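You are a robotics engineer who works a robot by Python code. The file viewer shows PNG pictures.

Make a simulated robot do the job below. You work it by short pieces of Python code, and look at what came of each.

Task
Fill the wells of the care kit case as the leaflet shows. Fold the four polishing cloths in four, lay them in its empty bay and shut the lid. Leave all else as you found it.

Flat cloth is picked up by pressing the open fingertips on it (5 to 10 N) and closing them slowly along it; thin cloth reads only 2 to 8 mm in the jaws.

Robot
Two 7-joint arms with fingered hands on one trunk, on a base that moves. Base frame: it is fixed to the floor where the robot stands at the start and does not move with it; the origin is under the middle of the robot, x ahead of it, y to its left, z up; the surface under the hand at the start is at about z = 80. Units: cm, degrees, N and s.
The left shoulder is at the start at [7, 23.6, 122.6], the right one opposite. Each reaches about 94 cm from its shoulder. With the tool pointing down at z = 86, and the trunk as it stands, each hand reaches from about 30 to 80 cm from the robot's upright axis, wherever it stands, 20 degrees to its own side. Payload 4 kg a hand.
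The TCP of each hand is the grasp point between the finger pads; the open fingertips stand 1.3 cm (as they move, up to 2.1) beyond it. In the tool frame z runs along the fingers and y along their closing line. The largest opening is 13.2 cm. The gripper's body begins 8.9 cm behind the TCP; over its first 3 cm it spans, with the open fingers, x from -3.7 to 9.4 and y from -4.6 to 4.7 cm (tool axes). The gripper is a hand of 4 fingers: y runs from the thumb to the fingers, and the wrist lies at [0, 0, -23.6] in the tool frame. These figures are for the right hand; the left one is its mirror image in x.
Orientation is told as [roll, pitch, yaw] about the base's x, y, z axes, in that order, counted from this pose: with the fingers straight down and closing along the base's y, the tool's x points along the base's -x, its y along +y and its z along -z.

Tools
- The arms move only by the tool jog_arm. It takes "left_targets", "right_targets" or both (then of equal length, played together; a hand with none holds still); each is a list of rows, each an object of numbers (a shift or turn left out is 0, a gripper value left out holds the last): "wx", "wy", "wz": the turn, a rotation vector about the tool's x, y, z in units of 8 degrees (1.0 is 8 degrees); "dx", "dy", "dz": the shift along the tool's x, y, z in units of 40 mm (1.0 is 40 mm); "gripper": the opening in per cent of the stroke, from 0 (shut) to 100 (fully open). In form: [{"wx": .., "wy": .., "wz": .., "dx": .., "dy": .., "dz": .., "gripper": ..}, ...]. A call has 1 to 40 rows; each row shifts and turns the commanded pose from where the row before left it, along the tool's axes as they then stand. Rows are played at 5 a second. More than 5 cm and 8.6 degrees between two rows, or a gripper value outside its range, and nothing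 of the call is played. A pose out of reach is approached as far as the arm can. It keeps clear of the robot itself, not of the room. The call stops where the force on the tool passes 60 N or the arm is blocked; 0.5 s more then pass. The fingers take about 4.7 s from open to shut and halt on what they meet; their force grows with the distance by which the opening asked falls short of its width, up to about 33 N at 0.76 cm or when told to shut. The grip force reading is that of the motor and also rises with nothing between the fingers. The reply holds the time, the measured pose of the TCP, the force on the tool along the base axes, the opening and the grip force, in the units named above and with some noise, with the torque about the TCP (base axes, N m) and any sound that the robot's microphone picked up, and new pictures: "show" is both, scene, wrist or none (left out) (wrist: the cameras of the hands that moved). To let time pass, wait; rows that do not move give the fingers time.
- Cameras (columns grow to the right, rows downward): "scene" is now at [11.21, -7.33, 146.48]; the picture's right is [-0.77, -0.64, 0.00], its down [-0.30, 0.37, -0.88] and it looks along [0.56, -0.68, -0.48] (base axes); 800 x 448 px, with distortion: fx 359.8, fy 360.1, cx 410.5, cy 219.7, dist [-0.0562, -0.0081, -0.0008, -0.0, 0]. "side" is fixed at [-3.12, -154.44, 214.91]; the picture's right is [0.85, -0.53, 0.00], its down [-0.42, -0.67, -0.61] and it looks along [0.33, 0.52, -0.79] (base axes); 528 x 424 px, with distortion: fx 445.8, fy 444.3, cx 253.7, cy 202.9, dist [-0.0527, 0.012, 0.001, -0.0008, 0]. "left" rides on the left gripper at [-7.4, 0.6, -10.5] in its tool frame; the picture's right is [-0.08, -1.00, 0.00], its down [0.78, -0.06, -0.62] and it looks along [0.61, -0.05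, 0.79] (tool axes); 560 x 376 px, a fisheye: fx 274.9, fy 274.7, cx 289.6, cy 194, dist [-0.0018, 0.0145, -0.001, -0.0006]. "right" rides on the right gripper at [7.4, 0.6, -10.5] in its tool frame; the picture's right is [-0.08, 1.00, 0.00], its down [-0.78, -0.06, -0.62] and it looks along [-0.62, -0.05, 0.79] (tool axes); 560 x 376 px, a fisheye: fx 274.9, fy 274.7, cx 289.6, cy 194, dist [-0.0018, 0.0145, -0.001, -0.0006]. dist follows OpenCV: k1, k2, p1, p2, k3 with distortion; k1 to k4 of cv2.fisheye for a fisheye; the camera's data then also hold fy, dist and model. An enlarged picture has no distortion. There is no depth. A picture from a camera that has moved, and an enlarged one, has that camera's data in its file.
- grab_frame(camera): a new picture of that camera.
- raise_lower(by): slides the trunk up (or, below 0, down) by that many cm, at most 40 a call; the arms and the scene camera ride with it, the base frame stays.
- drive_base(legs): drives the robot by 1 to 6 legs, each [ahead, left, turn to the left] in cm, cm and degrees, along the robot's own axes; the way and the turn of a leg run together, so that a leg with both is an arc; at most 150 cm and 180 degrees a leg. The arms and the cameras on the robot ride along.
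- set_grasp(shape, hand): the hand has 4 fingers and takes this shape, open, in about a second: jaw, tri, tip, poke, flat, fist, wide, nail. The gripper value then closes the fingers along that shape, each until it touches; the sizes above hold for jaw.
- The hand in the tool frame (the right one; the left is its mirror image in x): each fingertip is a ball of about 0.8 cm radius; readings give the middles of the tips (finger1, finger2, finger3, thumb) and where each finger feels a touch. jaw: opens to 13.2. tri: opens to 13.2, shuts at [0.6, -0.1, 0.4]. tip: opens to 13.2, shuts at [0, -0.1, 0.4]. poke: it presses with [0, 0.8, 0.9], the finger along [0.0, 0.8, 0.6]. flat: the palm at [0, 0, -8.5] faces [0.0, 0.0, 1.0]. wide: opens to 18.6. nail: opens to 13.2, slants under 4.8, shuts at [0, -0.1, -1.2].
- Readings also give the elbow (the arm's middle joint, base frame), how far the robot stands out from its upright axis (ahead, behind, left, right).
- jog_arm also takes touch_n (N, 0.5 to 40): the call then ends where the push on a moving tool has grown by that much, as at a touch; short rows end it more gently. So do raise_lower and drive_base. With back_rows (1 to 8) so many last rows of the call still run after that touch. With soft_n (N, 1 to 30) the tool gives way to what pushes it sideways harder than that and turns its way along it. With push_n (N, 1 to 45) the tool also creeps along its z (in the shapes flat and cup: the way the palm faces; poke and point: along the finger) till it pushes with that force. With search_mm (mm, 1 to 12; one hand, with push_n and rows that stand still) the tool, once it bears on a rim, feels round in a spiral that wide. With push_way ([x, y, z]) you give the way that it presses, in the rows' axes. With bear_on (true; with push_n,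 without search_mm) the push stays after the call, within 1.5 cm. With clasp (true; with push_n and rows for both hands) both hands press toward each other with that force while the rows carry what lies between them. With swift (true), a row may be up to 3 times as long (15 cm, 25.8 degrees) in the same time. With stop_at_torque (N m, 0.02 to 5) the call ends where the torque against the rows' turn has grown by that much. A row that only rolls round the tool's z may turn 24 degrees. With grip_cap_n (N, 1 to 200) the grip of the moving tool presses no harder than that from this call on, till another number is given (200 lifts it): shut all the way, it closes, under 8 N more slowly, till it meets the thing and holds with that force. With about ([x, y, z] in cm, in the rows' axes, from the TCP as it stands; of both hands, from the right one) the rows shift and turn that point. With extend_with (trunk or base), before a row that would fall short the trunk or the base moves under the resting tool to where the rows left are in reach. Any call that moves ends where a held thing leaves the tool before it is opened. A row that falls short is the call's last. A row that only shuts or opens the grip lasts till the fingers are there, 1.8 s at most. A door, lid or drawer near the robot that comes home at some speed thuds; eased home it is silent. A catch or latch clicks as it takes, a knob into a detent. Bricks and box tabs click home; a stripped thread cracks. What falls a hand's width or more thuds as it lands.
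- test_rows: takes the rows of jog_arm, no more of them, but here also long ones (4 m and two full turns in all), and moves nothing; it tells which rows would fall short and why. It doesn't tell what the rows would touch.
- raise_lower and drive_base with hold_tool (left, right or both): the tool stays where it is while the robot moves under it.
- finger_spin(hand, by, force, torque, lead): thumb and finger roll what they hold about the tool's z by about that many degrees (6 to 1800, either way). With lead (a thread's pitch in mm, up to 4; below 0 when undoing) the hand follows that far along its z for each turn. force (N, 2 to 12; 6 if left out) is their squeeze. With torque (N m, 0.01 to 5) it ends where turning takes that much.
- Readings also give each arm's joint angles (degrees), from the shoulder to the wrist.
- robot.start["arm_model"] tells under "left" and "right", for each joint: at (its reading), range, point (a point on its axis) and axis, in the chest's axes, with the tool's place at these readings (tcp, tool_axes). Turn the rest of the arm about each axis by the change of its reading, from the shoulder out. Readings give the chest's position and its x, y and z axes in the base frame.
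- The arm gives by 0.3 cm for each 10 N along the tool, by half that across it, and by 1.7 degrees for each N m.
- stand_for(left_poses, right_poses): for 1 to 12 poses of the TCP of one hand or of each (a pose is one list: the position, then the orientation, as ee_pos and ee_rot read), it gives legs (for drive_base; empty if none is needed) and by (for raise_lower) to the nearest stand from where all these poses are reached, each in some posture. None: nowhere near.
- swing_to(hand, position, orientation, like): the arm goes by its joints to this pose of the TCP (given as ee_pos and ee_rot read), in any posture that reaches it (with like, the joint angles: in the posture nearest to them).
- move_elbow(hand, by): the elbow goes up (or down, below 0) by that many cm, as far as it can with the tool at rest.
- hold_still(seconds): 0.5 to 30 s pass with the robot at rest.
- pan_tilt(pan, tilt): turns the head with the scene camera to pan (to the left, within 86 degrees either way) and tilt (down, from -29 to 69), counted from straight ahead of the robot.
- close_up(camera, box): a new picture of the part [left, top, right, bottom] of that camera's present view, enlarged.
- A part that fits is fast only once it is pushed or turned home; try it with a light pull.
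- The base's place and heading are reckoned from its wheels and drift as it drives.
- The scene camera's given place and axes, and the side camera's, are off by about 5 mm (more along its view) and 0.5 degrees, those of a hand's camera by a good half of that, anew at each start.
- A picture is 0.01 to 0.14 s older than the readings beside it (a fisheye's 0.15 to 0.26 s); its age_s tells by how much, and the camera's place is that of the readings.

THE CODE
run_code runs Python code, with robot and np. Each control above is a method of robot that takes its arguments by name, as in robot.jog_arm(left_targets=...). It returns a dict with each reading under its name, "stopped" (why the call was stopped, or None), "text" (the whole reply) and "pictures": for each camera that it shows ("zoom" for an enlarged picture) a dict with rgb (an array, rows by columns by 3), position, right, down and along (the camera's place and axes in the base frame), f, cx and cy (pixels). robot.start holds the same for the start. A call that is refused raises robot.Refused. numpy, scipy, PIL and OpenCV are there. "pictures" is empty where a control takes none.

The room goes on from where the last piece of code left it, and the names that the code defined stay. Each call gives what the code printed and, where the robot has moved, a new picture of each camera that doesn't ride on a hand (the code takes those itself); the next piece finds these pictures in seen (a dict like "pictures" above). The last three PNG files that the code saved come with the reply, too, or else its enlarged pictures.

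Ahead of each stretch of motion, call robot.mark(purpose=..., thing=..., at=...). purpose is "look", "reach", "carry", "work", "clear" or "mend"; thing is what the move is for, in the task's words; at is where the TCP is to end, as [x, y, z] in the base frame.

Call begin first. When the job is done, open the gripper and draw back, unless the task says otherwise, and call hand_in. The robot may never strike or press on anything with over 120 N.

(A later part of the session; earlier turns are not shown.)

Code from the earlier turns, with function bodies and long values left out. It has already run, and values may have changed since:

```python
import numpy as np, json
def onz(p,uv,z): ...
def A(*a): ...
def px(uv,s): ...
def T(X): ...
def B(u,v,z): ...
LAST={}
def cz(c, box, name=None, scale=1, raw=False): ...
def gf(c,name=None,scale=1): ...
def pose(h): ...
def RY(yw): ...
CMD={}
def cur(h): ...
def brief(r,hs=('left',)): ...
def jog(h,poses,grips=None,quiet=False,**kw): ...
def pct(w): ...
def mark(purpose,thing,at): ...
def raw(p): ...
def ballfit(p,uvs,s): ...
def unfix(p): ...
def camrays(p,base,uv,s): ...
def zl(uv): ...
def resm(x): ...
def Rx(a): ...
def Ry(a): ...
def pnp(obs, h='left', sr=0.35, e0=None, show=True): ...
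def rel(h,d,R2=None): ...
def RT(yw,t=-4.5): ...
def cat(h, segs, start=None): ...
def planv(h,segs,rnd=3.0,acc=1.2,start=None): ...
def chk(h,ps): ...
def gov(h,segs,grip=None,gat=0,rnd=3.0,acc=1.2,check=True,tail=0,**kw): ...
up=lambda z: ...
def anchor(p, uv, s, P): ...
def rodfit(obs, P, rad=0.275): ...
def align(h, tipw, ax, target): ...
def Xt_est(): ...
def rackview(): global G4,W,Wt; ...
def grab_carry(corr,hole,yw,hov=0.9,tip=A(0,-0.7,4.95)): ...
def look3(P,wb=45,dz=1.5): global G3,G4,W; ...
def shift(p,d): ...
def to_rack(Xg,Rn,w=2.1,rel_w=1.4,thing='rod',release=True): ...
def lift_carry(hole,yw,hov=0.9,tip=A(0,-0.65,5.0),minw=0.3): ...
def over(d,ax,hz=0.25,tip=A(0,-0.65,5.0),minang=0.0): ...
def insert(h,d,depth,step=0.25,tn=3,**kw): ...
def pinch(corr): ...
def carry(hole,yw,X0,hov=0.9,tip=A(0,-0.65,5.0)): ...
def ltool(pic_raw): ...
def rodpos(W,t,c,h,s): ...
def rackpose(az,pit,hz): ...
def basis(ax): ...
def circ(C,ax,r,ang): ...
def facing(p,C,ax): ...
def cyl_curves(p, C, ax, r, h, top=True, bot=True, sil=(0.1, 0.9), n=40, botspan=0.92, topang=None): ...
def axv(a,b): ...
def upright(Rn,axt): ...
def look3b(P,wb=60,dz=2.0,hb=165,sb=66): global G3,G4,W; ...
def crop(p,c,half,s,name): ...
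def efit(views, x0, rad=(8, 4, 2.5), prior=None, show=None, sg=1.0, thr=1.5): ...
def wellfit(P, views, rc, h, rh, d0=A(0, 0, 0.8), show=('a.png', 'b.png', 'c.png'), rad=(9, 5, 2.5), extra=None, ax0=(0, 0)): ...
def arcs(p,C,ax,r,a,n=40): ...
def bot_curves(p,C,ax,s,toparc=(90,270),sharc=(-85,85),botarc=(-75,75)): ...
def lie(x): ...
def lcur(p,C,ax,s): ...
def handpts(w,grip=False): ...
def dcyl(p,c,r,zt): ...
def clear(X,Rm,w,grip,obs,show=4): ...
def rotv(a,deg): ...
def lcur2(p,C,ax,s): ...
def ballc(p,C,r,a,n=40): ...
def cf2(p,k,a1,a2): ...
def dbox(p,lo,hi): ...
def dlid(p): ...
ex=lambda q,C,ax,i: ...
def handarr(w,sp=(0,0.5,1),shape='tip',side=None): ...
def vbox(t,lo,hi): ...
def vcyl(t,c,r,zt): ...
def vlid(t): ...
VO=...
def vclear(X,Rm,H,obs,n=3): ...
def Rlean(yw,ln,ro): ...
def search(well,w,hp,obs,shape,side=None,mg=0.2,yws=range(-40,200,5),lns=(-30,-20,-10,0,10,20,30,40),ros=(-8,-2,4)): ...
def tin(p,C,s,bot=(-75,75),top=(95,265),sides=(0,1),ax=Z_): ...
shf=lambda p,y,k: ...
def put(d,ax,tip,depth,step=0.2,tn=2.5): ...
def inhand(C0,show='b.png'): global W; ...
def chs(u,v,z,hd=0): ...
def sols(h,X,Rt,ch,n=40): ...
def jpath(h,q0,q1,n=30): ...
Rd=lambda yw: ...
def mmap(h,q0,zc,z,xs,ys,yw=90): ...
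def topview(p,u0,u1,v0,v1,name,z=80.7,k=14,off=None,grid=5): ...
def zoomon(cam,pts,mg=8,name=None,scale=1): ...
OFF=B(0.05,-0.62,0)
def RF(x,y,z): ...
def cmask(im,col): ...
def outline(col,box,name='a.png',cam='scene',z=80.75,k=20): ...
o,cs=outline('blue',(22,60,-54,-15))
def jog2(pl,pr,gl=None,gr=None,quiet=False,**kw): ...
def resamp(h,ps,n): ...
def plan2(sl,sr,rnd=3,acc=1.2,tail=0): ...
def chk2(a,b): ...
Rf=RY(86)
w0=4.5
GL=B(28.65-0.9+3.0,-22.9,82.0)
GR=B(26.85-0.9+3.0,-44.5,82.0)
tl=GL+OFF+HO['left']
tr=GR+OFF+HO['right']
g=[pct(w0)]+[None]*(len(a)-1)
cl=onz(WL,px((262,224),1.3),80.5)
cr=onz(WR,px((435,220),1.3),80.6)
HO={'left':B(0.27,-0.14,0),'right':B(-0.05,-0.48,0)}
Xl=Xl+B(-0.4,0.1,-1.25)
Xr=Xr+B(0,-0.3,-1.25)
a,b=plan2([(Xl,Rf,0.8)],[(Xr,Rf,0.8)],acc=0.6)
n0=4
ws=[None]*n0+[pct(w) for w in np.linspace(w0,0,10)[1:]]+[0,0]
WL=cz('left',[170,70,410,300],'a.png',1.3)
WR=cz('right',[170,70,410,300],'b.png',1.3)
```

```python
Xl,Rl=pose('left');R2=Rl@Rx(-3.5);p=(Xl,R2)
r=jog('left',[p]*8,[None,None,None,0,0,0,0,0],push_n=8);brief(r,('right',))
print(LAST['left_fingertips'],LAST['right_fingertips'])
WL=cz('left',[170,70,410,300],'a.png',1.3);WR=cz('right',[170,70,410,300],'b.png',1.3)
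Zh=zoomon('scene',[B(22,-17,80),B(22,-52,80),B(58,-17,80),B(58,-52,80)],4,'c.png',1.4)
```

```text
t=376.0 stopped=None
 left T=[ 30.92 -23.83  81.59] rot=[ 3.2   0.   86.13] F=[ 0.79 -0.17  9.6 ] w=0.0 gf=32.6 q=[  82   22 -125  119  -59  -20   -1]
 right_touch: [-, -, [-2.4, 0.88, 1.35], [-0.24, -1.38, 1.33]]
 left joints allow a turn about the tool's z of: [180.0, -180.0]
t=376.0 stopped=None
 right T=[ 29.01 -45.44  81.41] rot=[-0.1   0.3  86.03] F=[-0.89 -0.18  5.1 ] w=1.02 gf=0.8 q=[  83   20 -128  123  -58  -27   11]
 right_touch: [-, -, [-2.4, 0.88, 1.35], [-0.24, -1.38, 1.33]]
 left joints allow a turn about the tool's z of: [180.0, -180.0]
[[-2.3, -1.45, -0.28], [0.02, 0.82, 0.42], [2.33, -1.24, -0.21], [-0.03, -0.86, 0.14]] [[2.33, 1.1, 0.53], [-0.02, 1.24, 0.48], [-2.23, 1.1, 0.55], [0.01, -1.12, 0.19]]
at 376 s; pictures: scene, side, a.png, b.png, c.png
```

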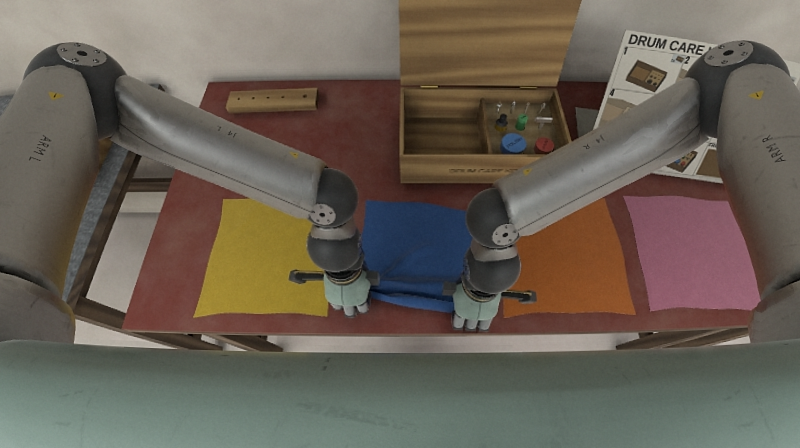

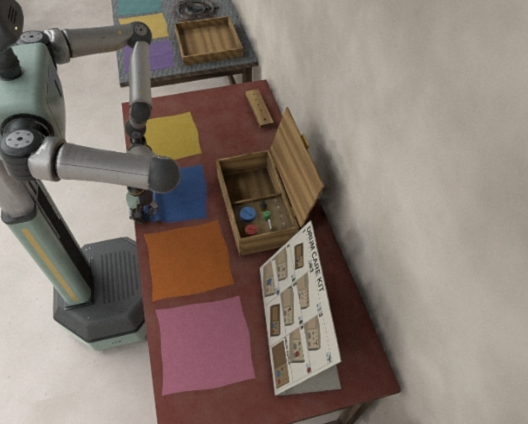

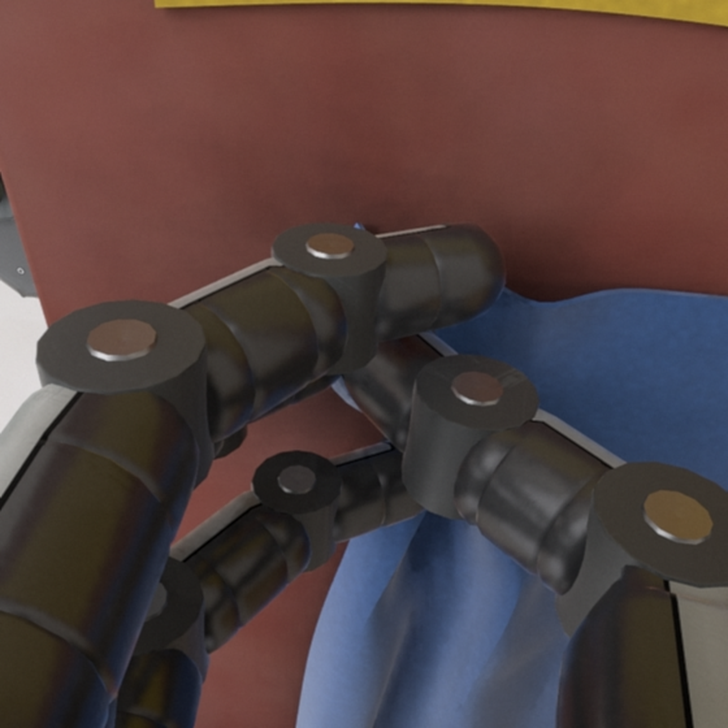

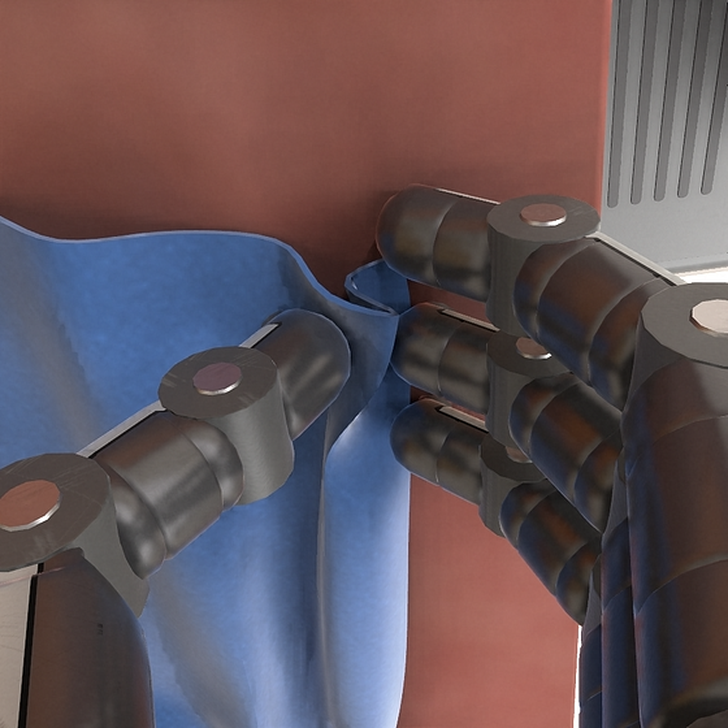

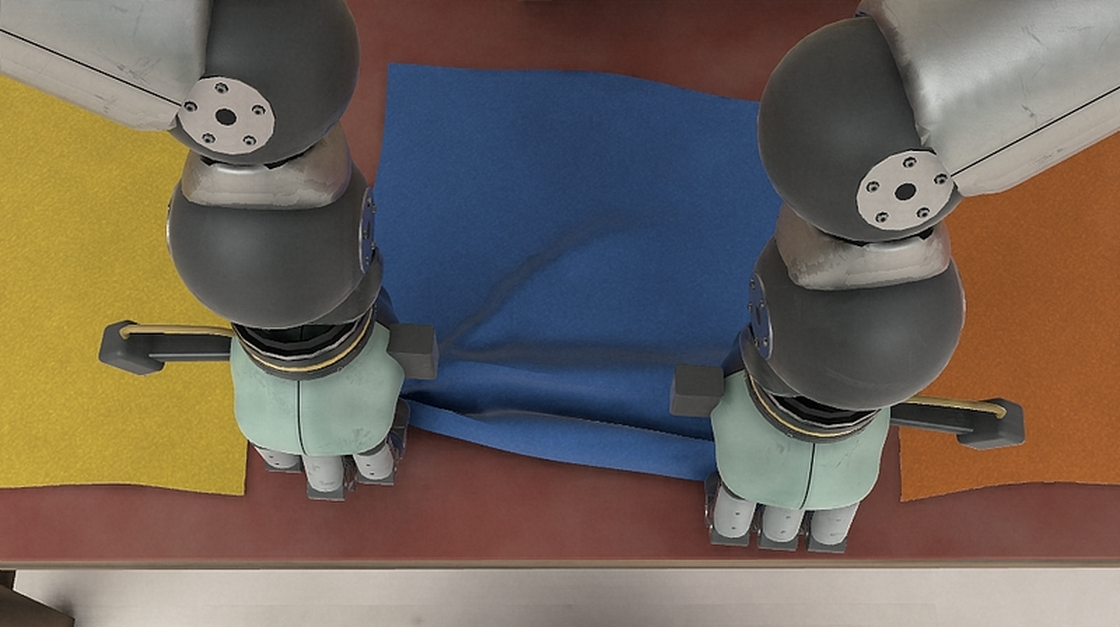

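```python
Xr,Rr=pose('right');CMD.pop('right',None);CMD.pop('left',None)
r=jog('right',[(Xr,Rr)]*2,[0.5,None]);print(LAST['right_fingertips'])
(Xl,Rl),(Xr,Rr)=cur('left'),cur('right')
mark('work','blue polishing cloth',Xl+B(18,-1,1))
a,b=plan2([(Xl+B(-0.5,0,4),Rl,1.2)],[(Xr+B(-0.5,0,4.2),Rr,1.2)],acc=0.6,tail=2)
r=jog2(a,b);print(LAST['left_fingertips'],LAST['right_fingertips'])
WL=cz('left',[170,70,410,300],'a.png',1.3);WR=cz('right',[170,70,410,300],'b.png',1.3)
Zh=zoomon('scene',[B(22,-17,80),B(22,-52,80),B(58,-17,80),B(58,-52,80)],4,'c.png',1.4)
```

```text
t=376.9 stopped=None
 right T=[ 29.12 -45.37  81.37] rot=[-0.1   0.3  86.03] F=[1.07 1.91 4.  ] w=0.45 gf=32.7 q=[  83   20 -128  123  -58  -27   11]
 right_touch: [-, [-0.18, 1.03, 1.34], -, -]
 right joints allow a turn about the tool's z of: [170.0, -190.0]
[[2.3, -0.67, -0.21], [0.0, 1.25, 0.36], [-2.32, -0.03, 0.16], [-0.04, -0.43, 0.03]]
t=378.9 stopped=None
 left T=[ 30.38 -23.89  85.32] rot=[ 3.3   0.   86.13] F=[-0.07 -2.75  0.2 ] w=0.0 gf=33.6 q=[  86   23 -122  125  -63  -18    4]
 right T=[ 28.58 -45.4   85.45] rot=[-0.1   0.4  86.03] F=[0.37 3.47 0.  ] w=0.06 gf=33.3 q=[  87   21 -125  130  -63  -24   17]
 left joints allow a turn about the tool's z of: [180.0, -170.0]
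 right joints allow a turn about the tool's z of: [160.0, -190.0]
[[-2.3, -1.45, -0.28], [0.02, 0.89, 0.64], [2.31, -1.1, -0.15], [0.04, -0.79, 0.25]] [[2.21, -0.83, -0.19], [-0.06, 1.31, 0.56], [-2.29, -0.08, 0.07], [0.02, -0.3, 0.06]]
at 379 s; pictures: scene, side, a.png, b.png, c.png
```

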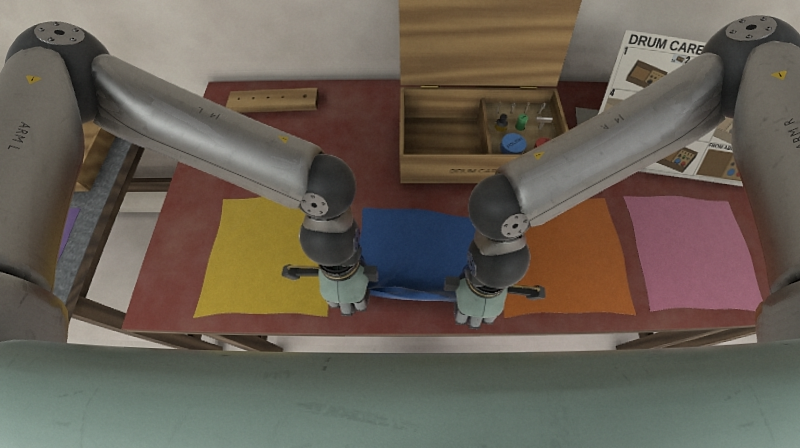

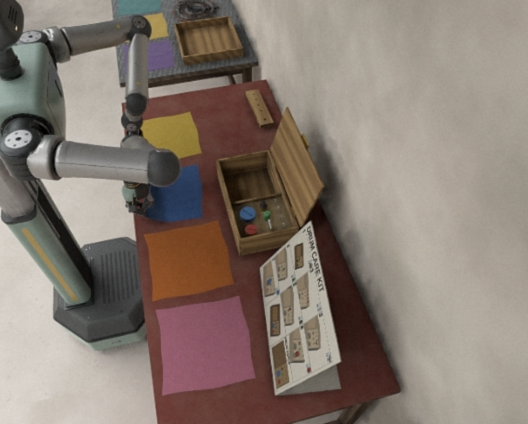

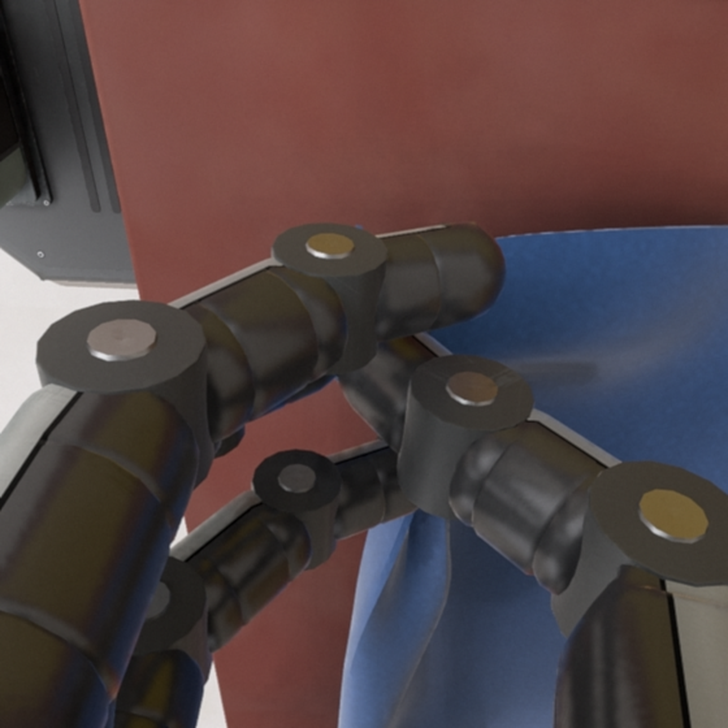

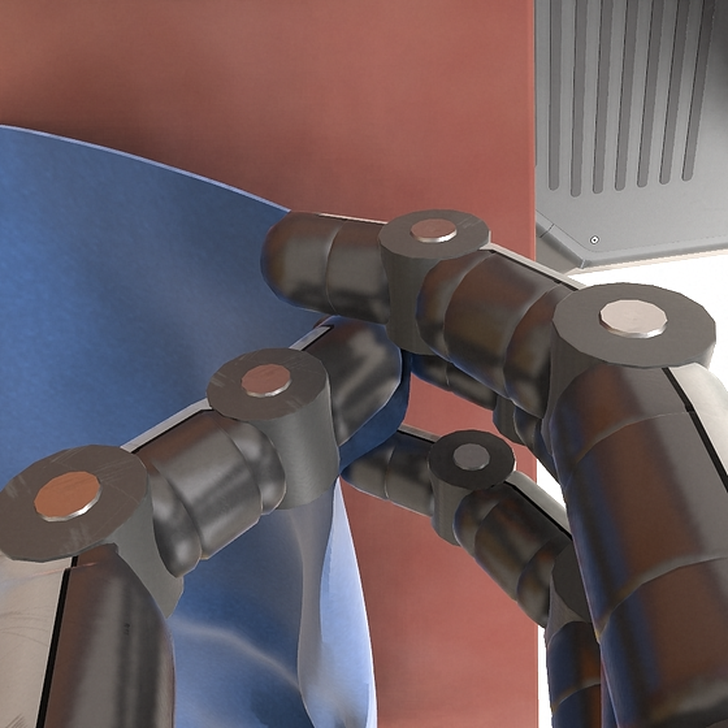

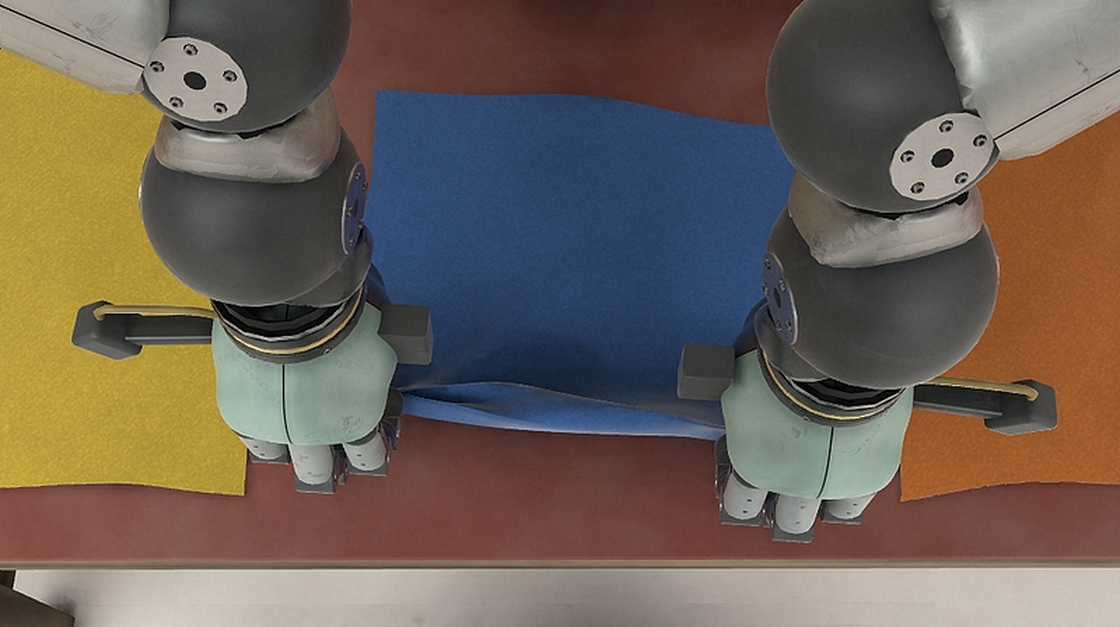

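```python
print(T(onz(Zh,px((377,91),1.4),80.75)-OFF),T(onz(Zh,px((765,126),1.4),80.75)-OFF))
Zs=zoomon('side',[B(24,-18,80),B(24,-52,80),B(56,-18,80),B(56,-52,80)],4,'c.png',1.8)
im=topview(Zs,22,60,-54,-15,'a.png',z=80.75,k=20,off=0*OFF)
```

```text
[ 52.1  -22.93  80.75] [ 49.52 -46.48  80.75]
at 379 s; pictures: c.png, a.png
```

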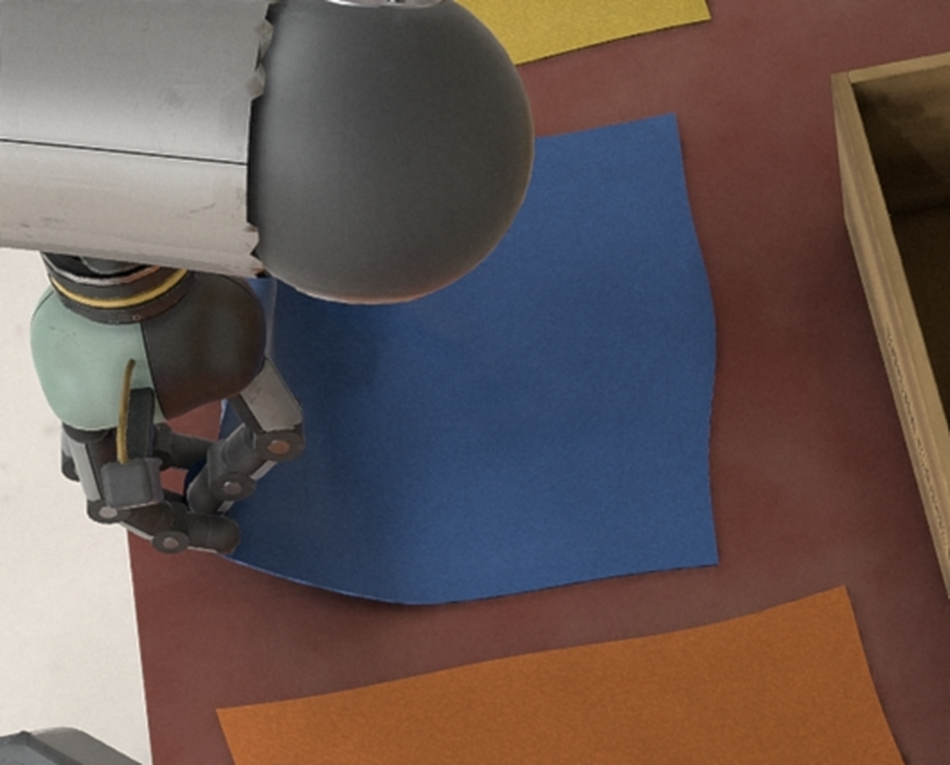

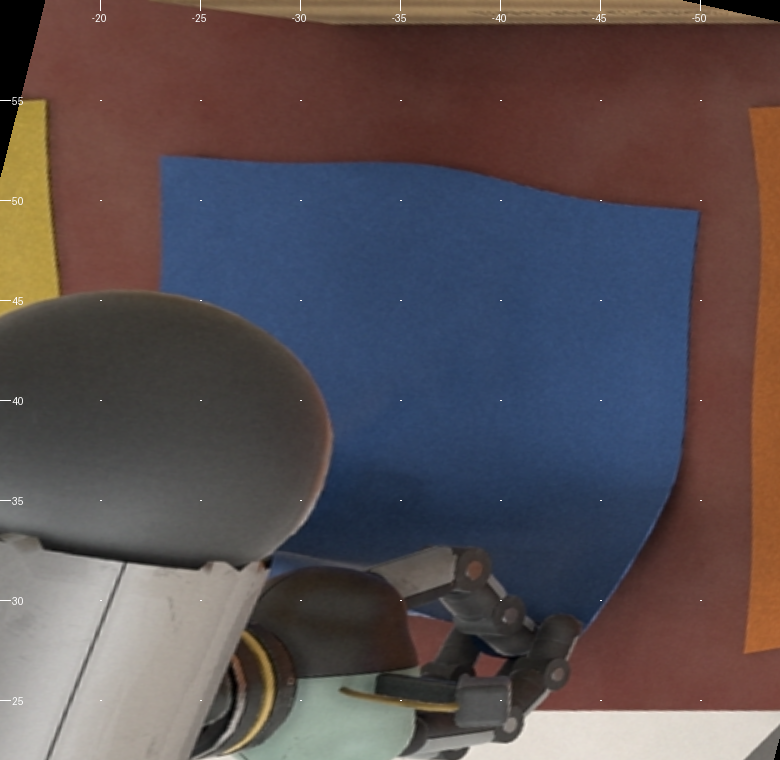

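```python
fd=B(np.cos(np.radians(-5.7)),np.sin(np.radians(-5.7)),0)
EL=B(49.55,-25.95,0)+OFF+HO['left'];ER=B(47.45,-46.75,0)+OFF+HO['right']
def foldsegs(h,E,yw,zt,tilt=20):
    X0,R0_=cur(h);o=[]
    for f,z,t,v in((0.14,8.0,0,2.2),(0.45,10.0,6,2.4),(0.82,6.5,tilt*0.85,2.2),(1.0,2.6,tilt,1.4)):
        P=X0+(E-X0)*f;R_=RT(yw,-t);P[2]=zt+z-0.4;o.append((P-R_@A(0,0,0.4)+up(0)*0,R_))
        o[-1]=(o[-1][0],R_,v)
    return o
sl=foldsegs('left',EL,84.3,80.3);sr=foldsegs('right',ER,84.3,80.3)
print([T(s[0]).round(1) for s in sl],T(-sl[-1][1][:,2]))
a,b=plan2(sl,sr,rnd=3,acc=0.7,tail=2);print(len(a),chk2(a,b))
```

```text
[array([ 33.1, -24.3,  88.3]), array([ 39.2, -25.2,  90.3]), array([ 46.5, -26.2,  86.8]), array([ 50. , -26.7,  82.9])] [ 0.34 -0.03  0.94]
17 True
at 379 s; pictures: scene, side
```

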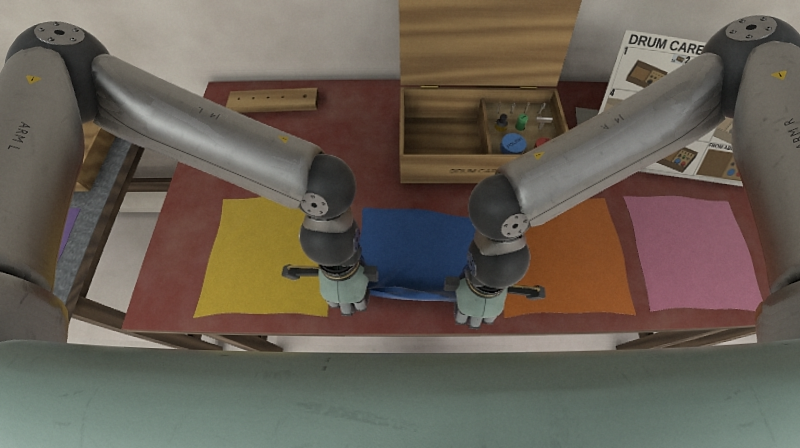

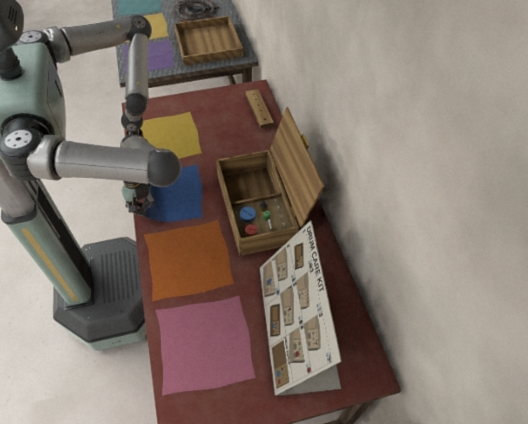

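```python
mark('work','blue polishing cloth',a[-1][0])
r=jog2(a,b)
WL=gf('left','a.png',1.6);WR=gf('right','b.png',1.6)
Zs=zoomon('side',[B(30,-18,80),B(30,-52,80),B(56,-18,86),B(56,-52,80)],4,'c.png',1.8)
```

```text
t=382.4 stopped=None
 left T=[ 49.98 -26.65  82.66] rot=[20.    0.2  84.23] F=[-1.78 -2.66  3.  ] w=0.0 gf=33.1 q=[  84    3 -126   60  -67   29  -37]
 right T=[ 47.64 -47.87  82.66] rot=[19.9   0.   84.53] F=[ 0.07  3.07 -0.3 ] w=0.0 gf=33.1 q=[  86   15 -126   74  -62   24  -25]
 left joints allow a turn about the tool's z of: [150.0, -220.0]
 right joints allow a turn about the tool's z of: [210.0, -160.0]
at 383 s; pictures: scene, side, a.png, b.png, c.png
```

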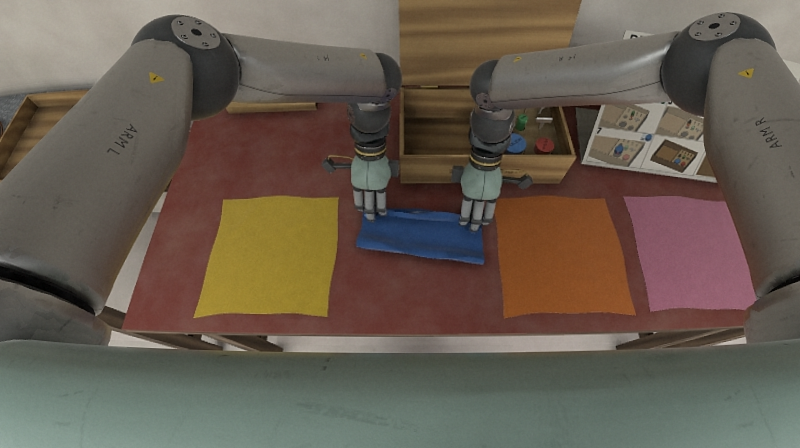

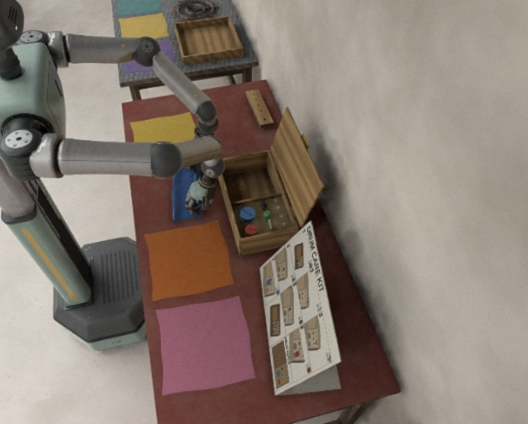

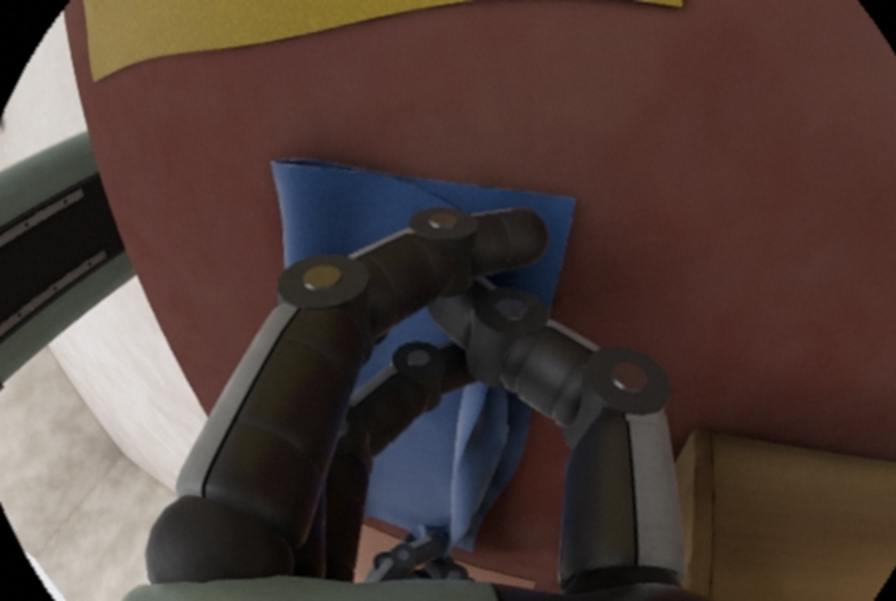

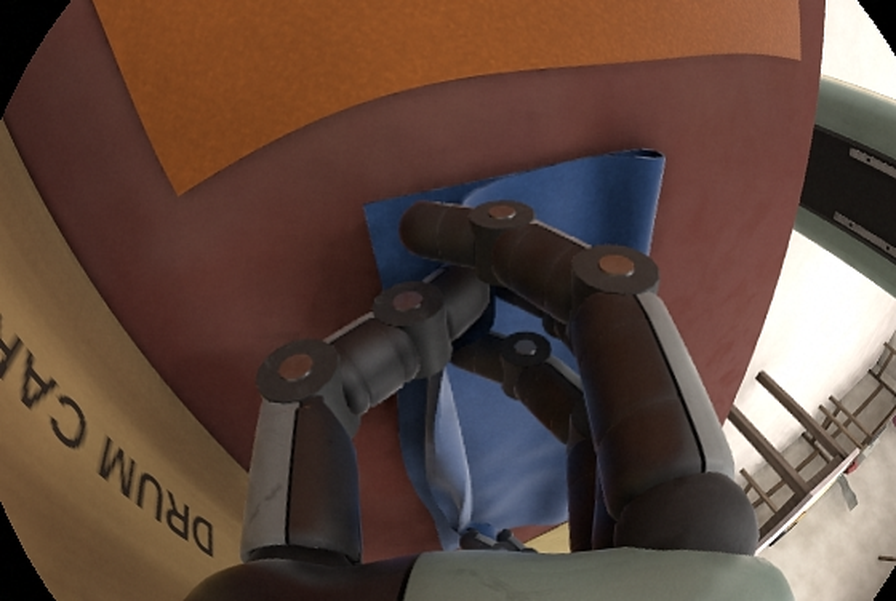

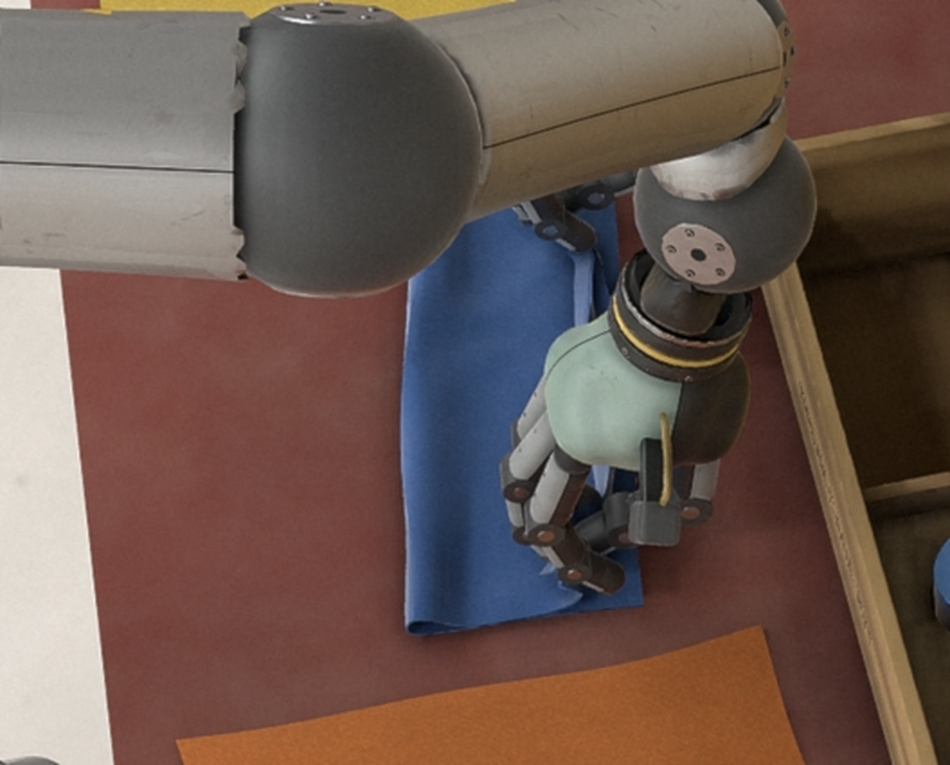

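```python
pl,pr=cur('left'),cur('right');mark('clear','blue polishing cloth',pl[0]+up(6))
r=jog2([pl]*3,[pr]*3,[pct(2.5),None,None])
WL=cz('left',[150,70,430,320],'a.png',1.3);WR=cz('right',[150,70,430,320],'b.png',1.3)
Zh=zoomon('scene',[B(34,-19,80),B(34,-52,80),B(56,-19,80),B(56,-52,80)],4,'c.png',1.4)
```

```text
t=385.3 stopped=None
 left T=[ 49.99 -26.56  82.56] rot=[20.   -0.1  84.33] F=[0.16 0.16 1.2 ] w=2.56 gf=0.1 q=[  84    3 -126   60  -67   28  -37]
 right T=[ 47.64 -47.95  82.65] rot=[19.8   0.1  84.43] F=[-0.03  0.41  0.2 ] w=2.5 gf=0.1 q=[  86   15 -126   74  -62   24  -25]
 left joints allow a turn about the tool's z of: [150.0, -220.0]
 right joints allow a turn about the tool's z of: [210.0, -160.0]
at 385 s; pictures: scene, side, a.png, b.png, c.png
```

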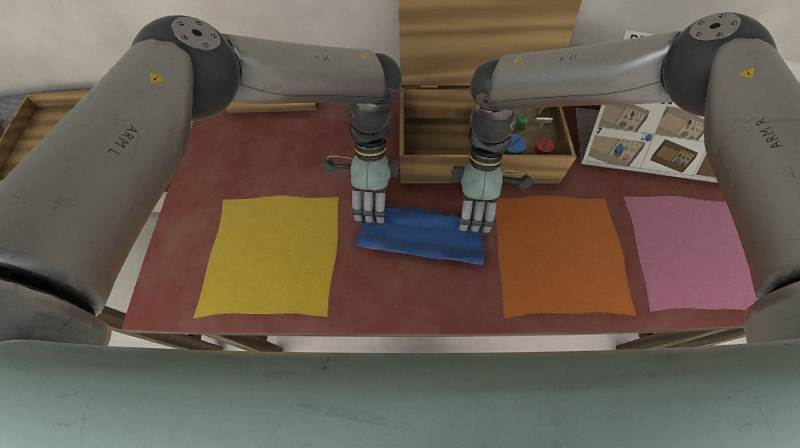

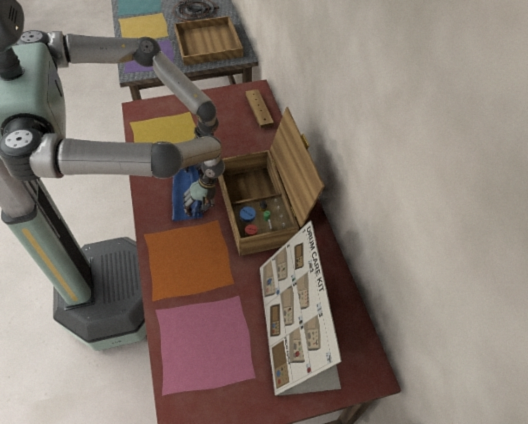

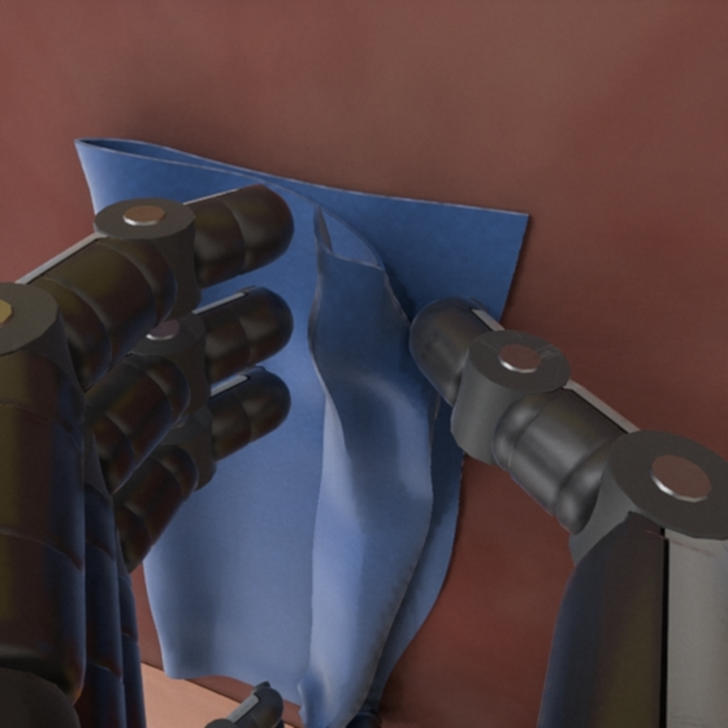

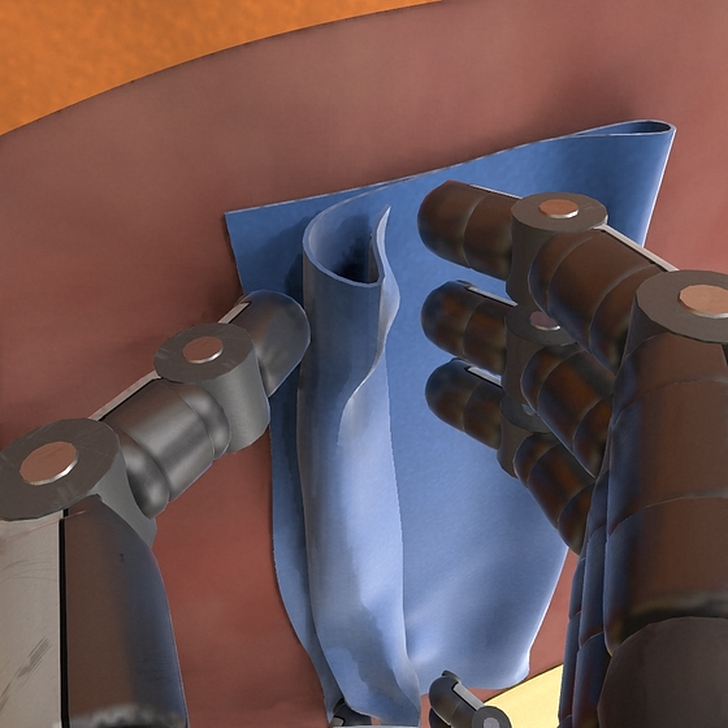

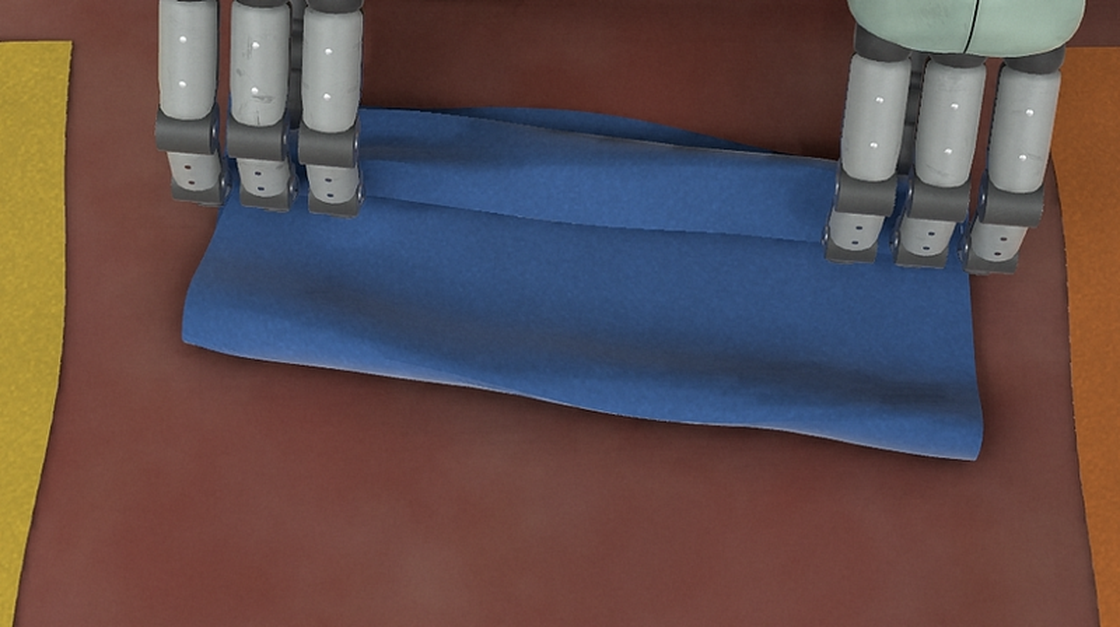

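```python
print(T(onz(Zh,px((183,342),1.4),81.3)-OFF),T(onz(Zh,px((978,460),1.4),81.3)-OFF),T(onz(Zh,px((600,224),1.4),81.3)-OFF))
FT=A(0,2.05,0.5)
def sweep(h,zt,L=5.6,yw=84.3,zb=1.45):
    X0,R0_=cur(h);P0=X0+R0_@FT;o=[]
    for s,z,t,v in((-0.5,zb+0.5,0,1.6),(0.3,zb,-14,1.6),(L,zb,-14,1.2),(L+0.3,zb+6,-10,2.5)):
        P=P0+fd*s;P[2]=zt+z;R_=RT(yw,-t);o.append((P-R_@FT,R_,v))
    return o
sl=sweep('left',80.3);sr=sweep('right',80.2)
a,b=plan2(sl,sr,rnd=0.8,acc=0.8,tail=2);Hc=handarr(2.5,shape='jaw')
print(len(a),chk2(a,b),min(vclear(p[0]-OFF-HO['left'],p[1],Hc,VO,1)[0] for p in a),min(vclear(p[0]-OFF-HO['right'],p[1],(Hc[0]*A(-1,1,1),Hc[1],Hc[2]),VO,1)[0] for p in b))
```

```text
[ 42.63 -22.15  81.3 ] [ 38.19 -48.82  81.3 ] [ 47.04 -36.47  81.3 ]
24 True (3.4, 'tPIP', 'left') (0.71, 'tPIP', 'front')
at 385 s; pictures: scene, side
```

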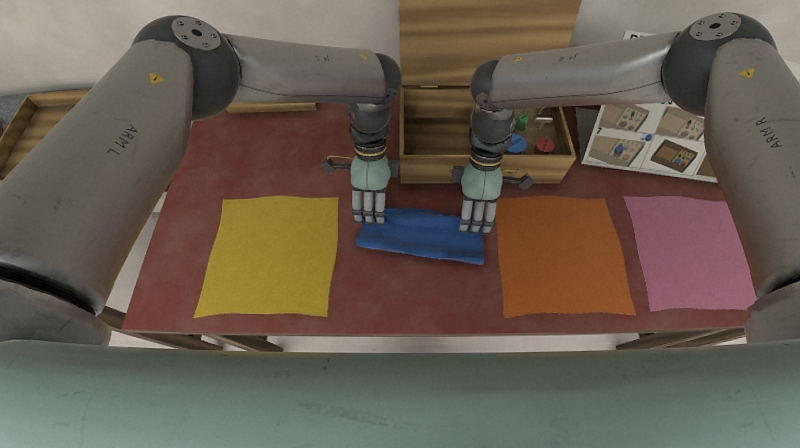

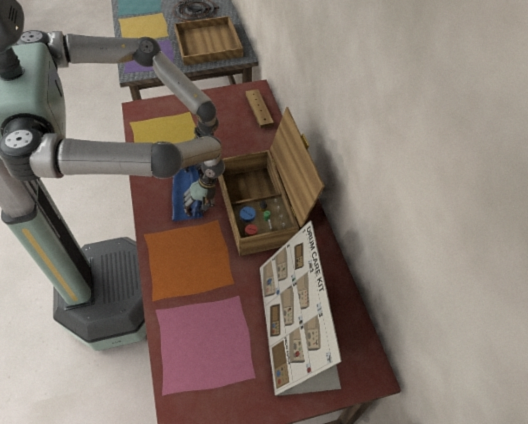

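```python
for nm,p,h,uv,z in(('FL',WL,'left',(528,213),80.4),('foldL',WL,'left',(78,141),80.9),('curlL',WL,'left',(385,268),81.8),('cornerL',WL,'left',(317,207),80.9),('FR',WR,'right',(225,211),80.3),('foldR',WR,'right',(675,128),80.8),('curlR',WR,'right',(304,240),81.3),('cornerR',WR,'right',(388,207),80.8)):
    print(nm,T(onz(p,px(uv,1.3),z)-OFF-HO[h]))
Zs=zoomon('side',[B(34,-18,80),B(34,-52,80),B(56,-18,86),B(56,-52,80)],4,'c.png',1.8)
```

```text
FL [ 52.88 -23.29  80.4 ]
foldL [ 42.24 -22.66  80.9 ]
curlL [ 50.3  -24.27  81.8 ]
cornerL [ 48.42 -23.53  80.9 ]
FR [ 49.45 -49.66  80.3 ]
foldR [ 38.   -48.26  80.8 ]
curlR [ 48.1  -48.91  81.3 ]
cornerR [ 45.94 -48.76  80.8 ]
at 385 s; pictures: c.png
```

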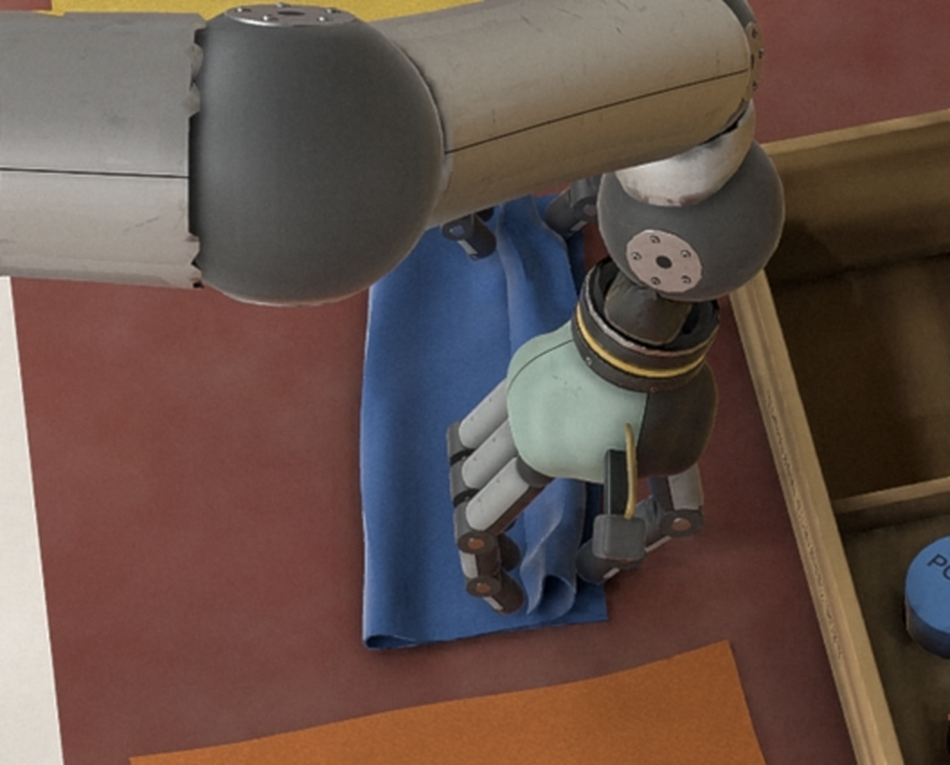

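```python
WL2=cz('left',[170,115,350,215],'a.png',1.8);WR2=cz('right',[230,110,410,210],'b.png',1.8)
```

```text
at 385 s; pictures: a.png, b.png
```

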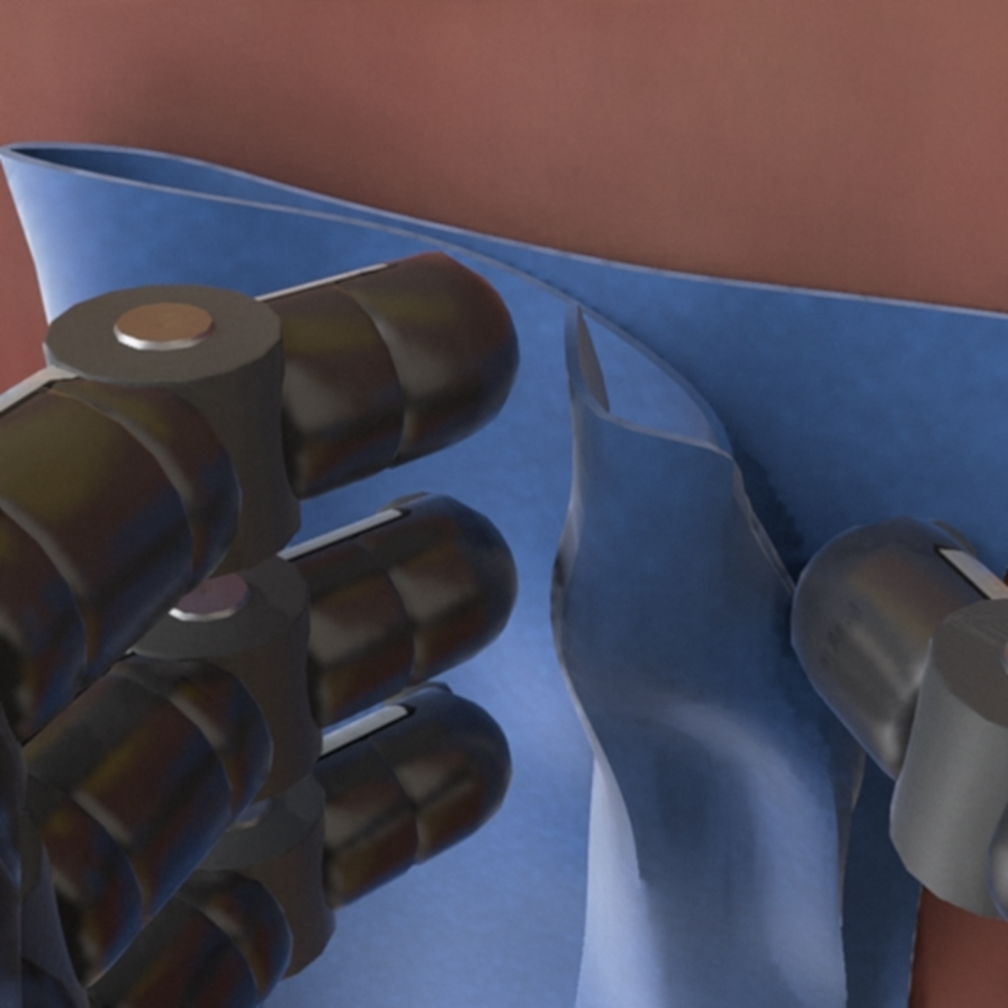

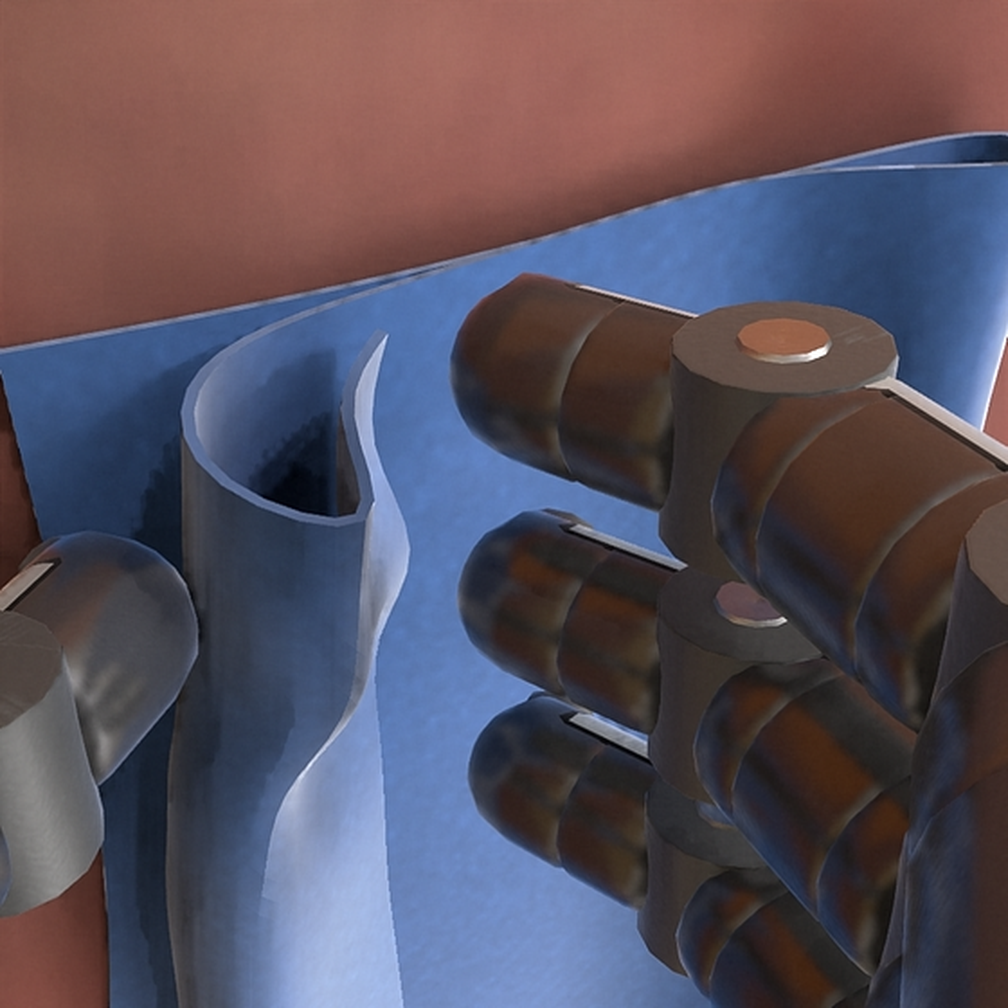

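```python
def pad(h): X,Rm=cur(h);return X+Rm@A(0,0,0.4)
R0u=RT(84.3,-2)
pl=pad('left');pr=pad('right');pl[2]=80.3+1.4;pr[2]=80.2+1.4
a,b=plan2([(pl-R0u@A(0,0,0.4),R0u,3)],[(pr-R0u@A(0,0,0.4),R0u,3)],acc=1.5)
mark('mend','blue polishing cloth',a[-1][0]-fd*5)
n=len(a);a+=[a[-1]]*2;b+=[b[-1]]*2
r=jog2(a,b,[None]*n+[pct(0.3),None]);print(LAST['left_fingertips'],LAST['right_fingertips'])
WL=cz('left',[150,70,430,320],'a.png',1.3);WR=cz('right',[150,70,430,320],'b.png',1.3)
```

```text
t=388.6 stopped=None
 left T=[ 49.86 -26.58  81.81] rot=[ 2.    0.   84.53] F=[0.29 0.09 2.1 ] w=0.38 gf=9.5 q=[  86   14 -122   85  -58    1  -23]
 right T=[ 47.51 -47.88  81.81] rot=[ 2.2   0.1  84.13] F=[-0.12  0.38  0.8 ] w=0.16 gf=3.4 q=[  88   22 -126   94  -54   -2  -13]
 left joints allow a turn about the tool's z of: [160.0, -210.0]
 right joints allow a turn about the tool's z of: [200.0, -170.0]
[[-2.26, -0.01, 0.23], [-0.05, 1.18, 0.51], [2.36, 0.33, 0.26], [-0.06, -0.65, 0.0]] [[2.27, 0.23, 0.31], [-0.08, 1.17, 0.59], [-2.32, 0.52, 0.39], [0.0, -0.47, 0.01]]
at 389 s; pictures: scene, side, a.png, b.png
```

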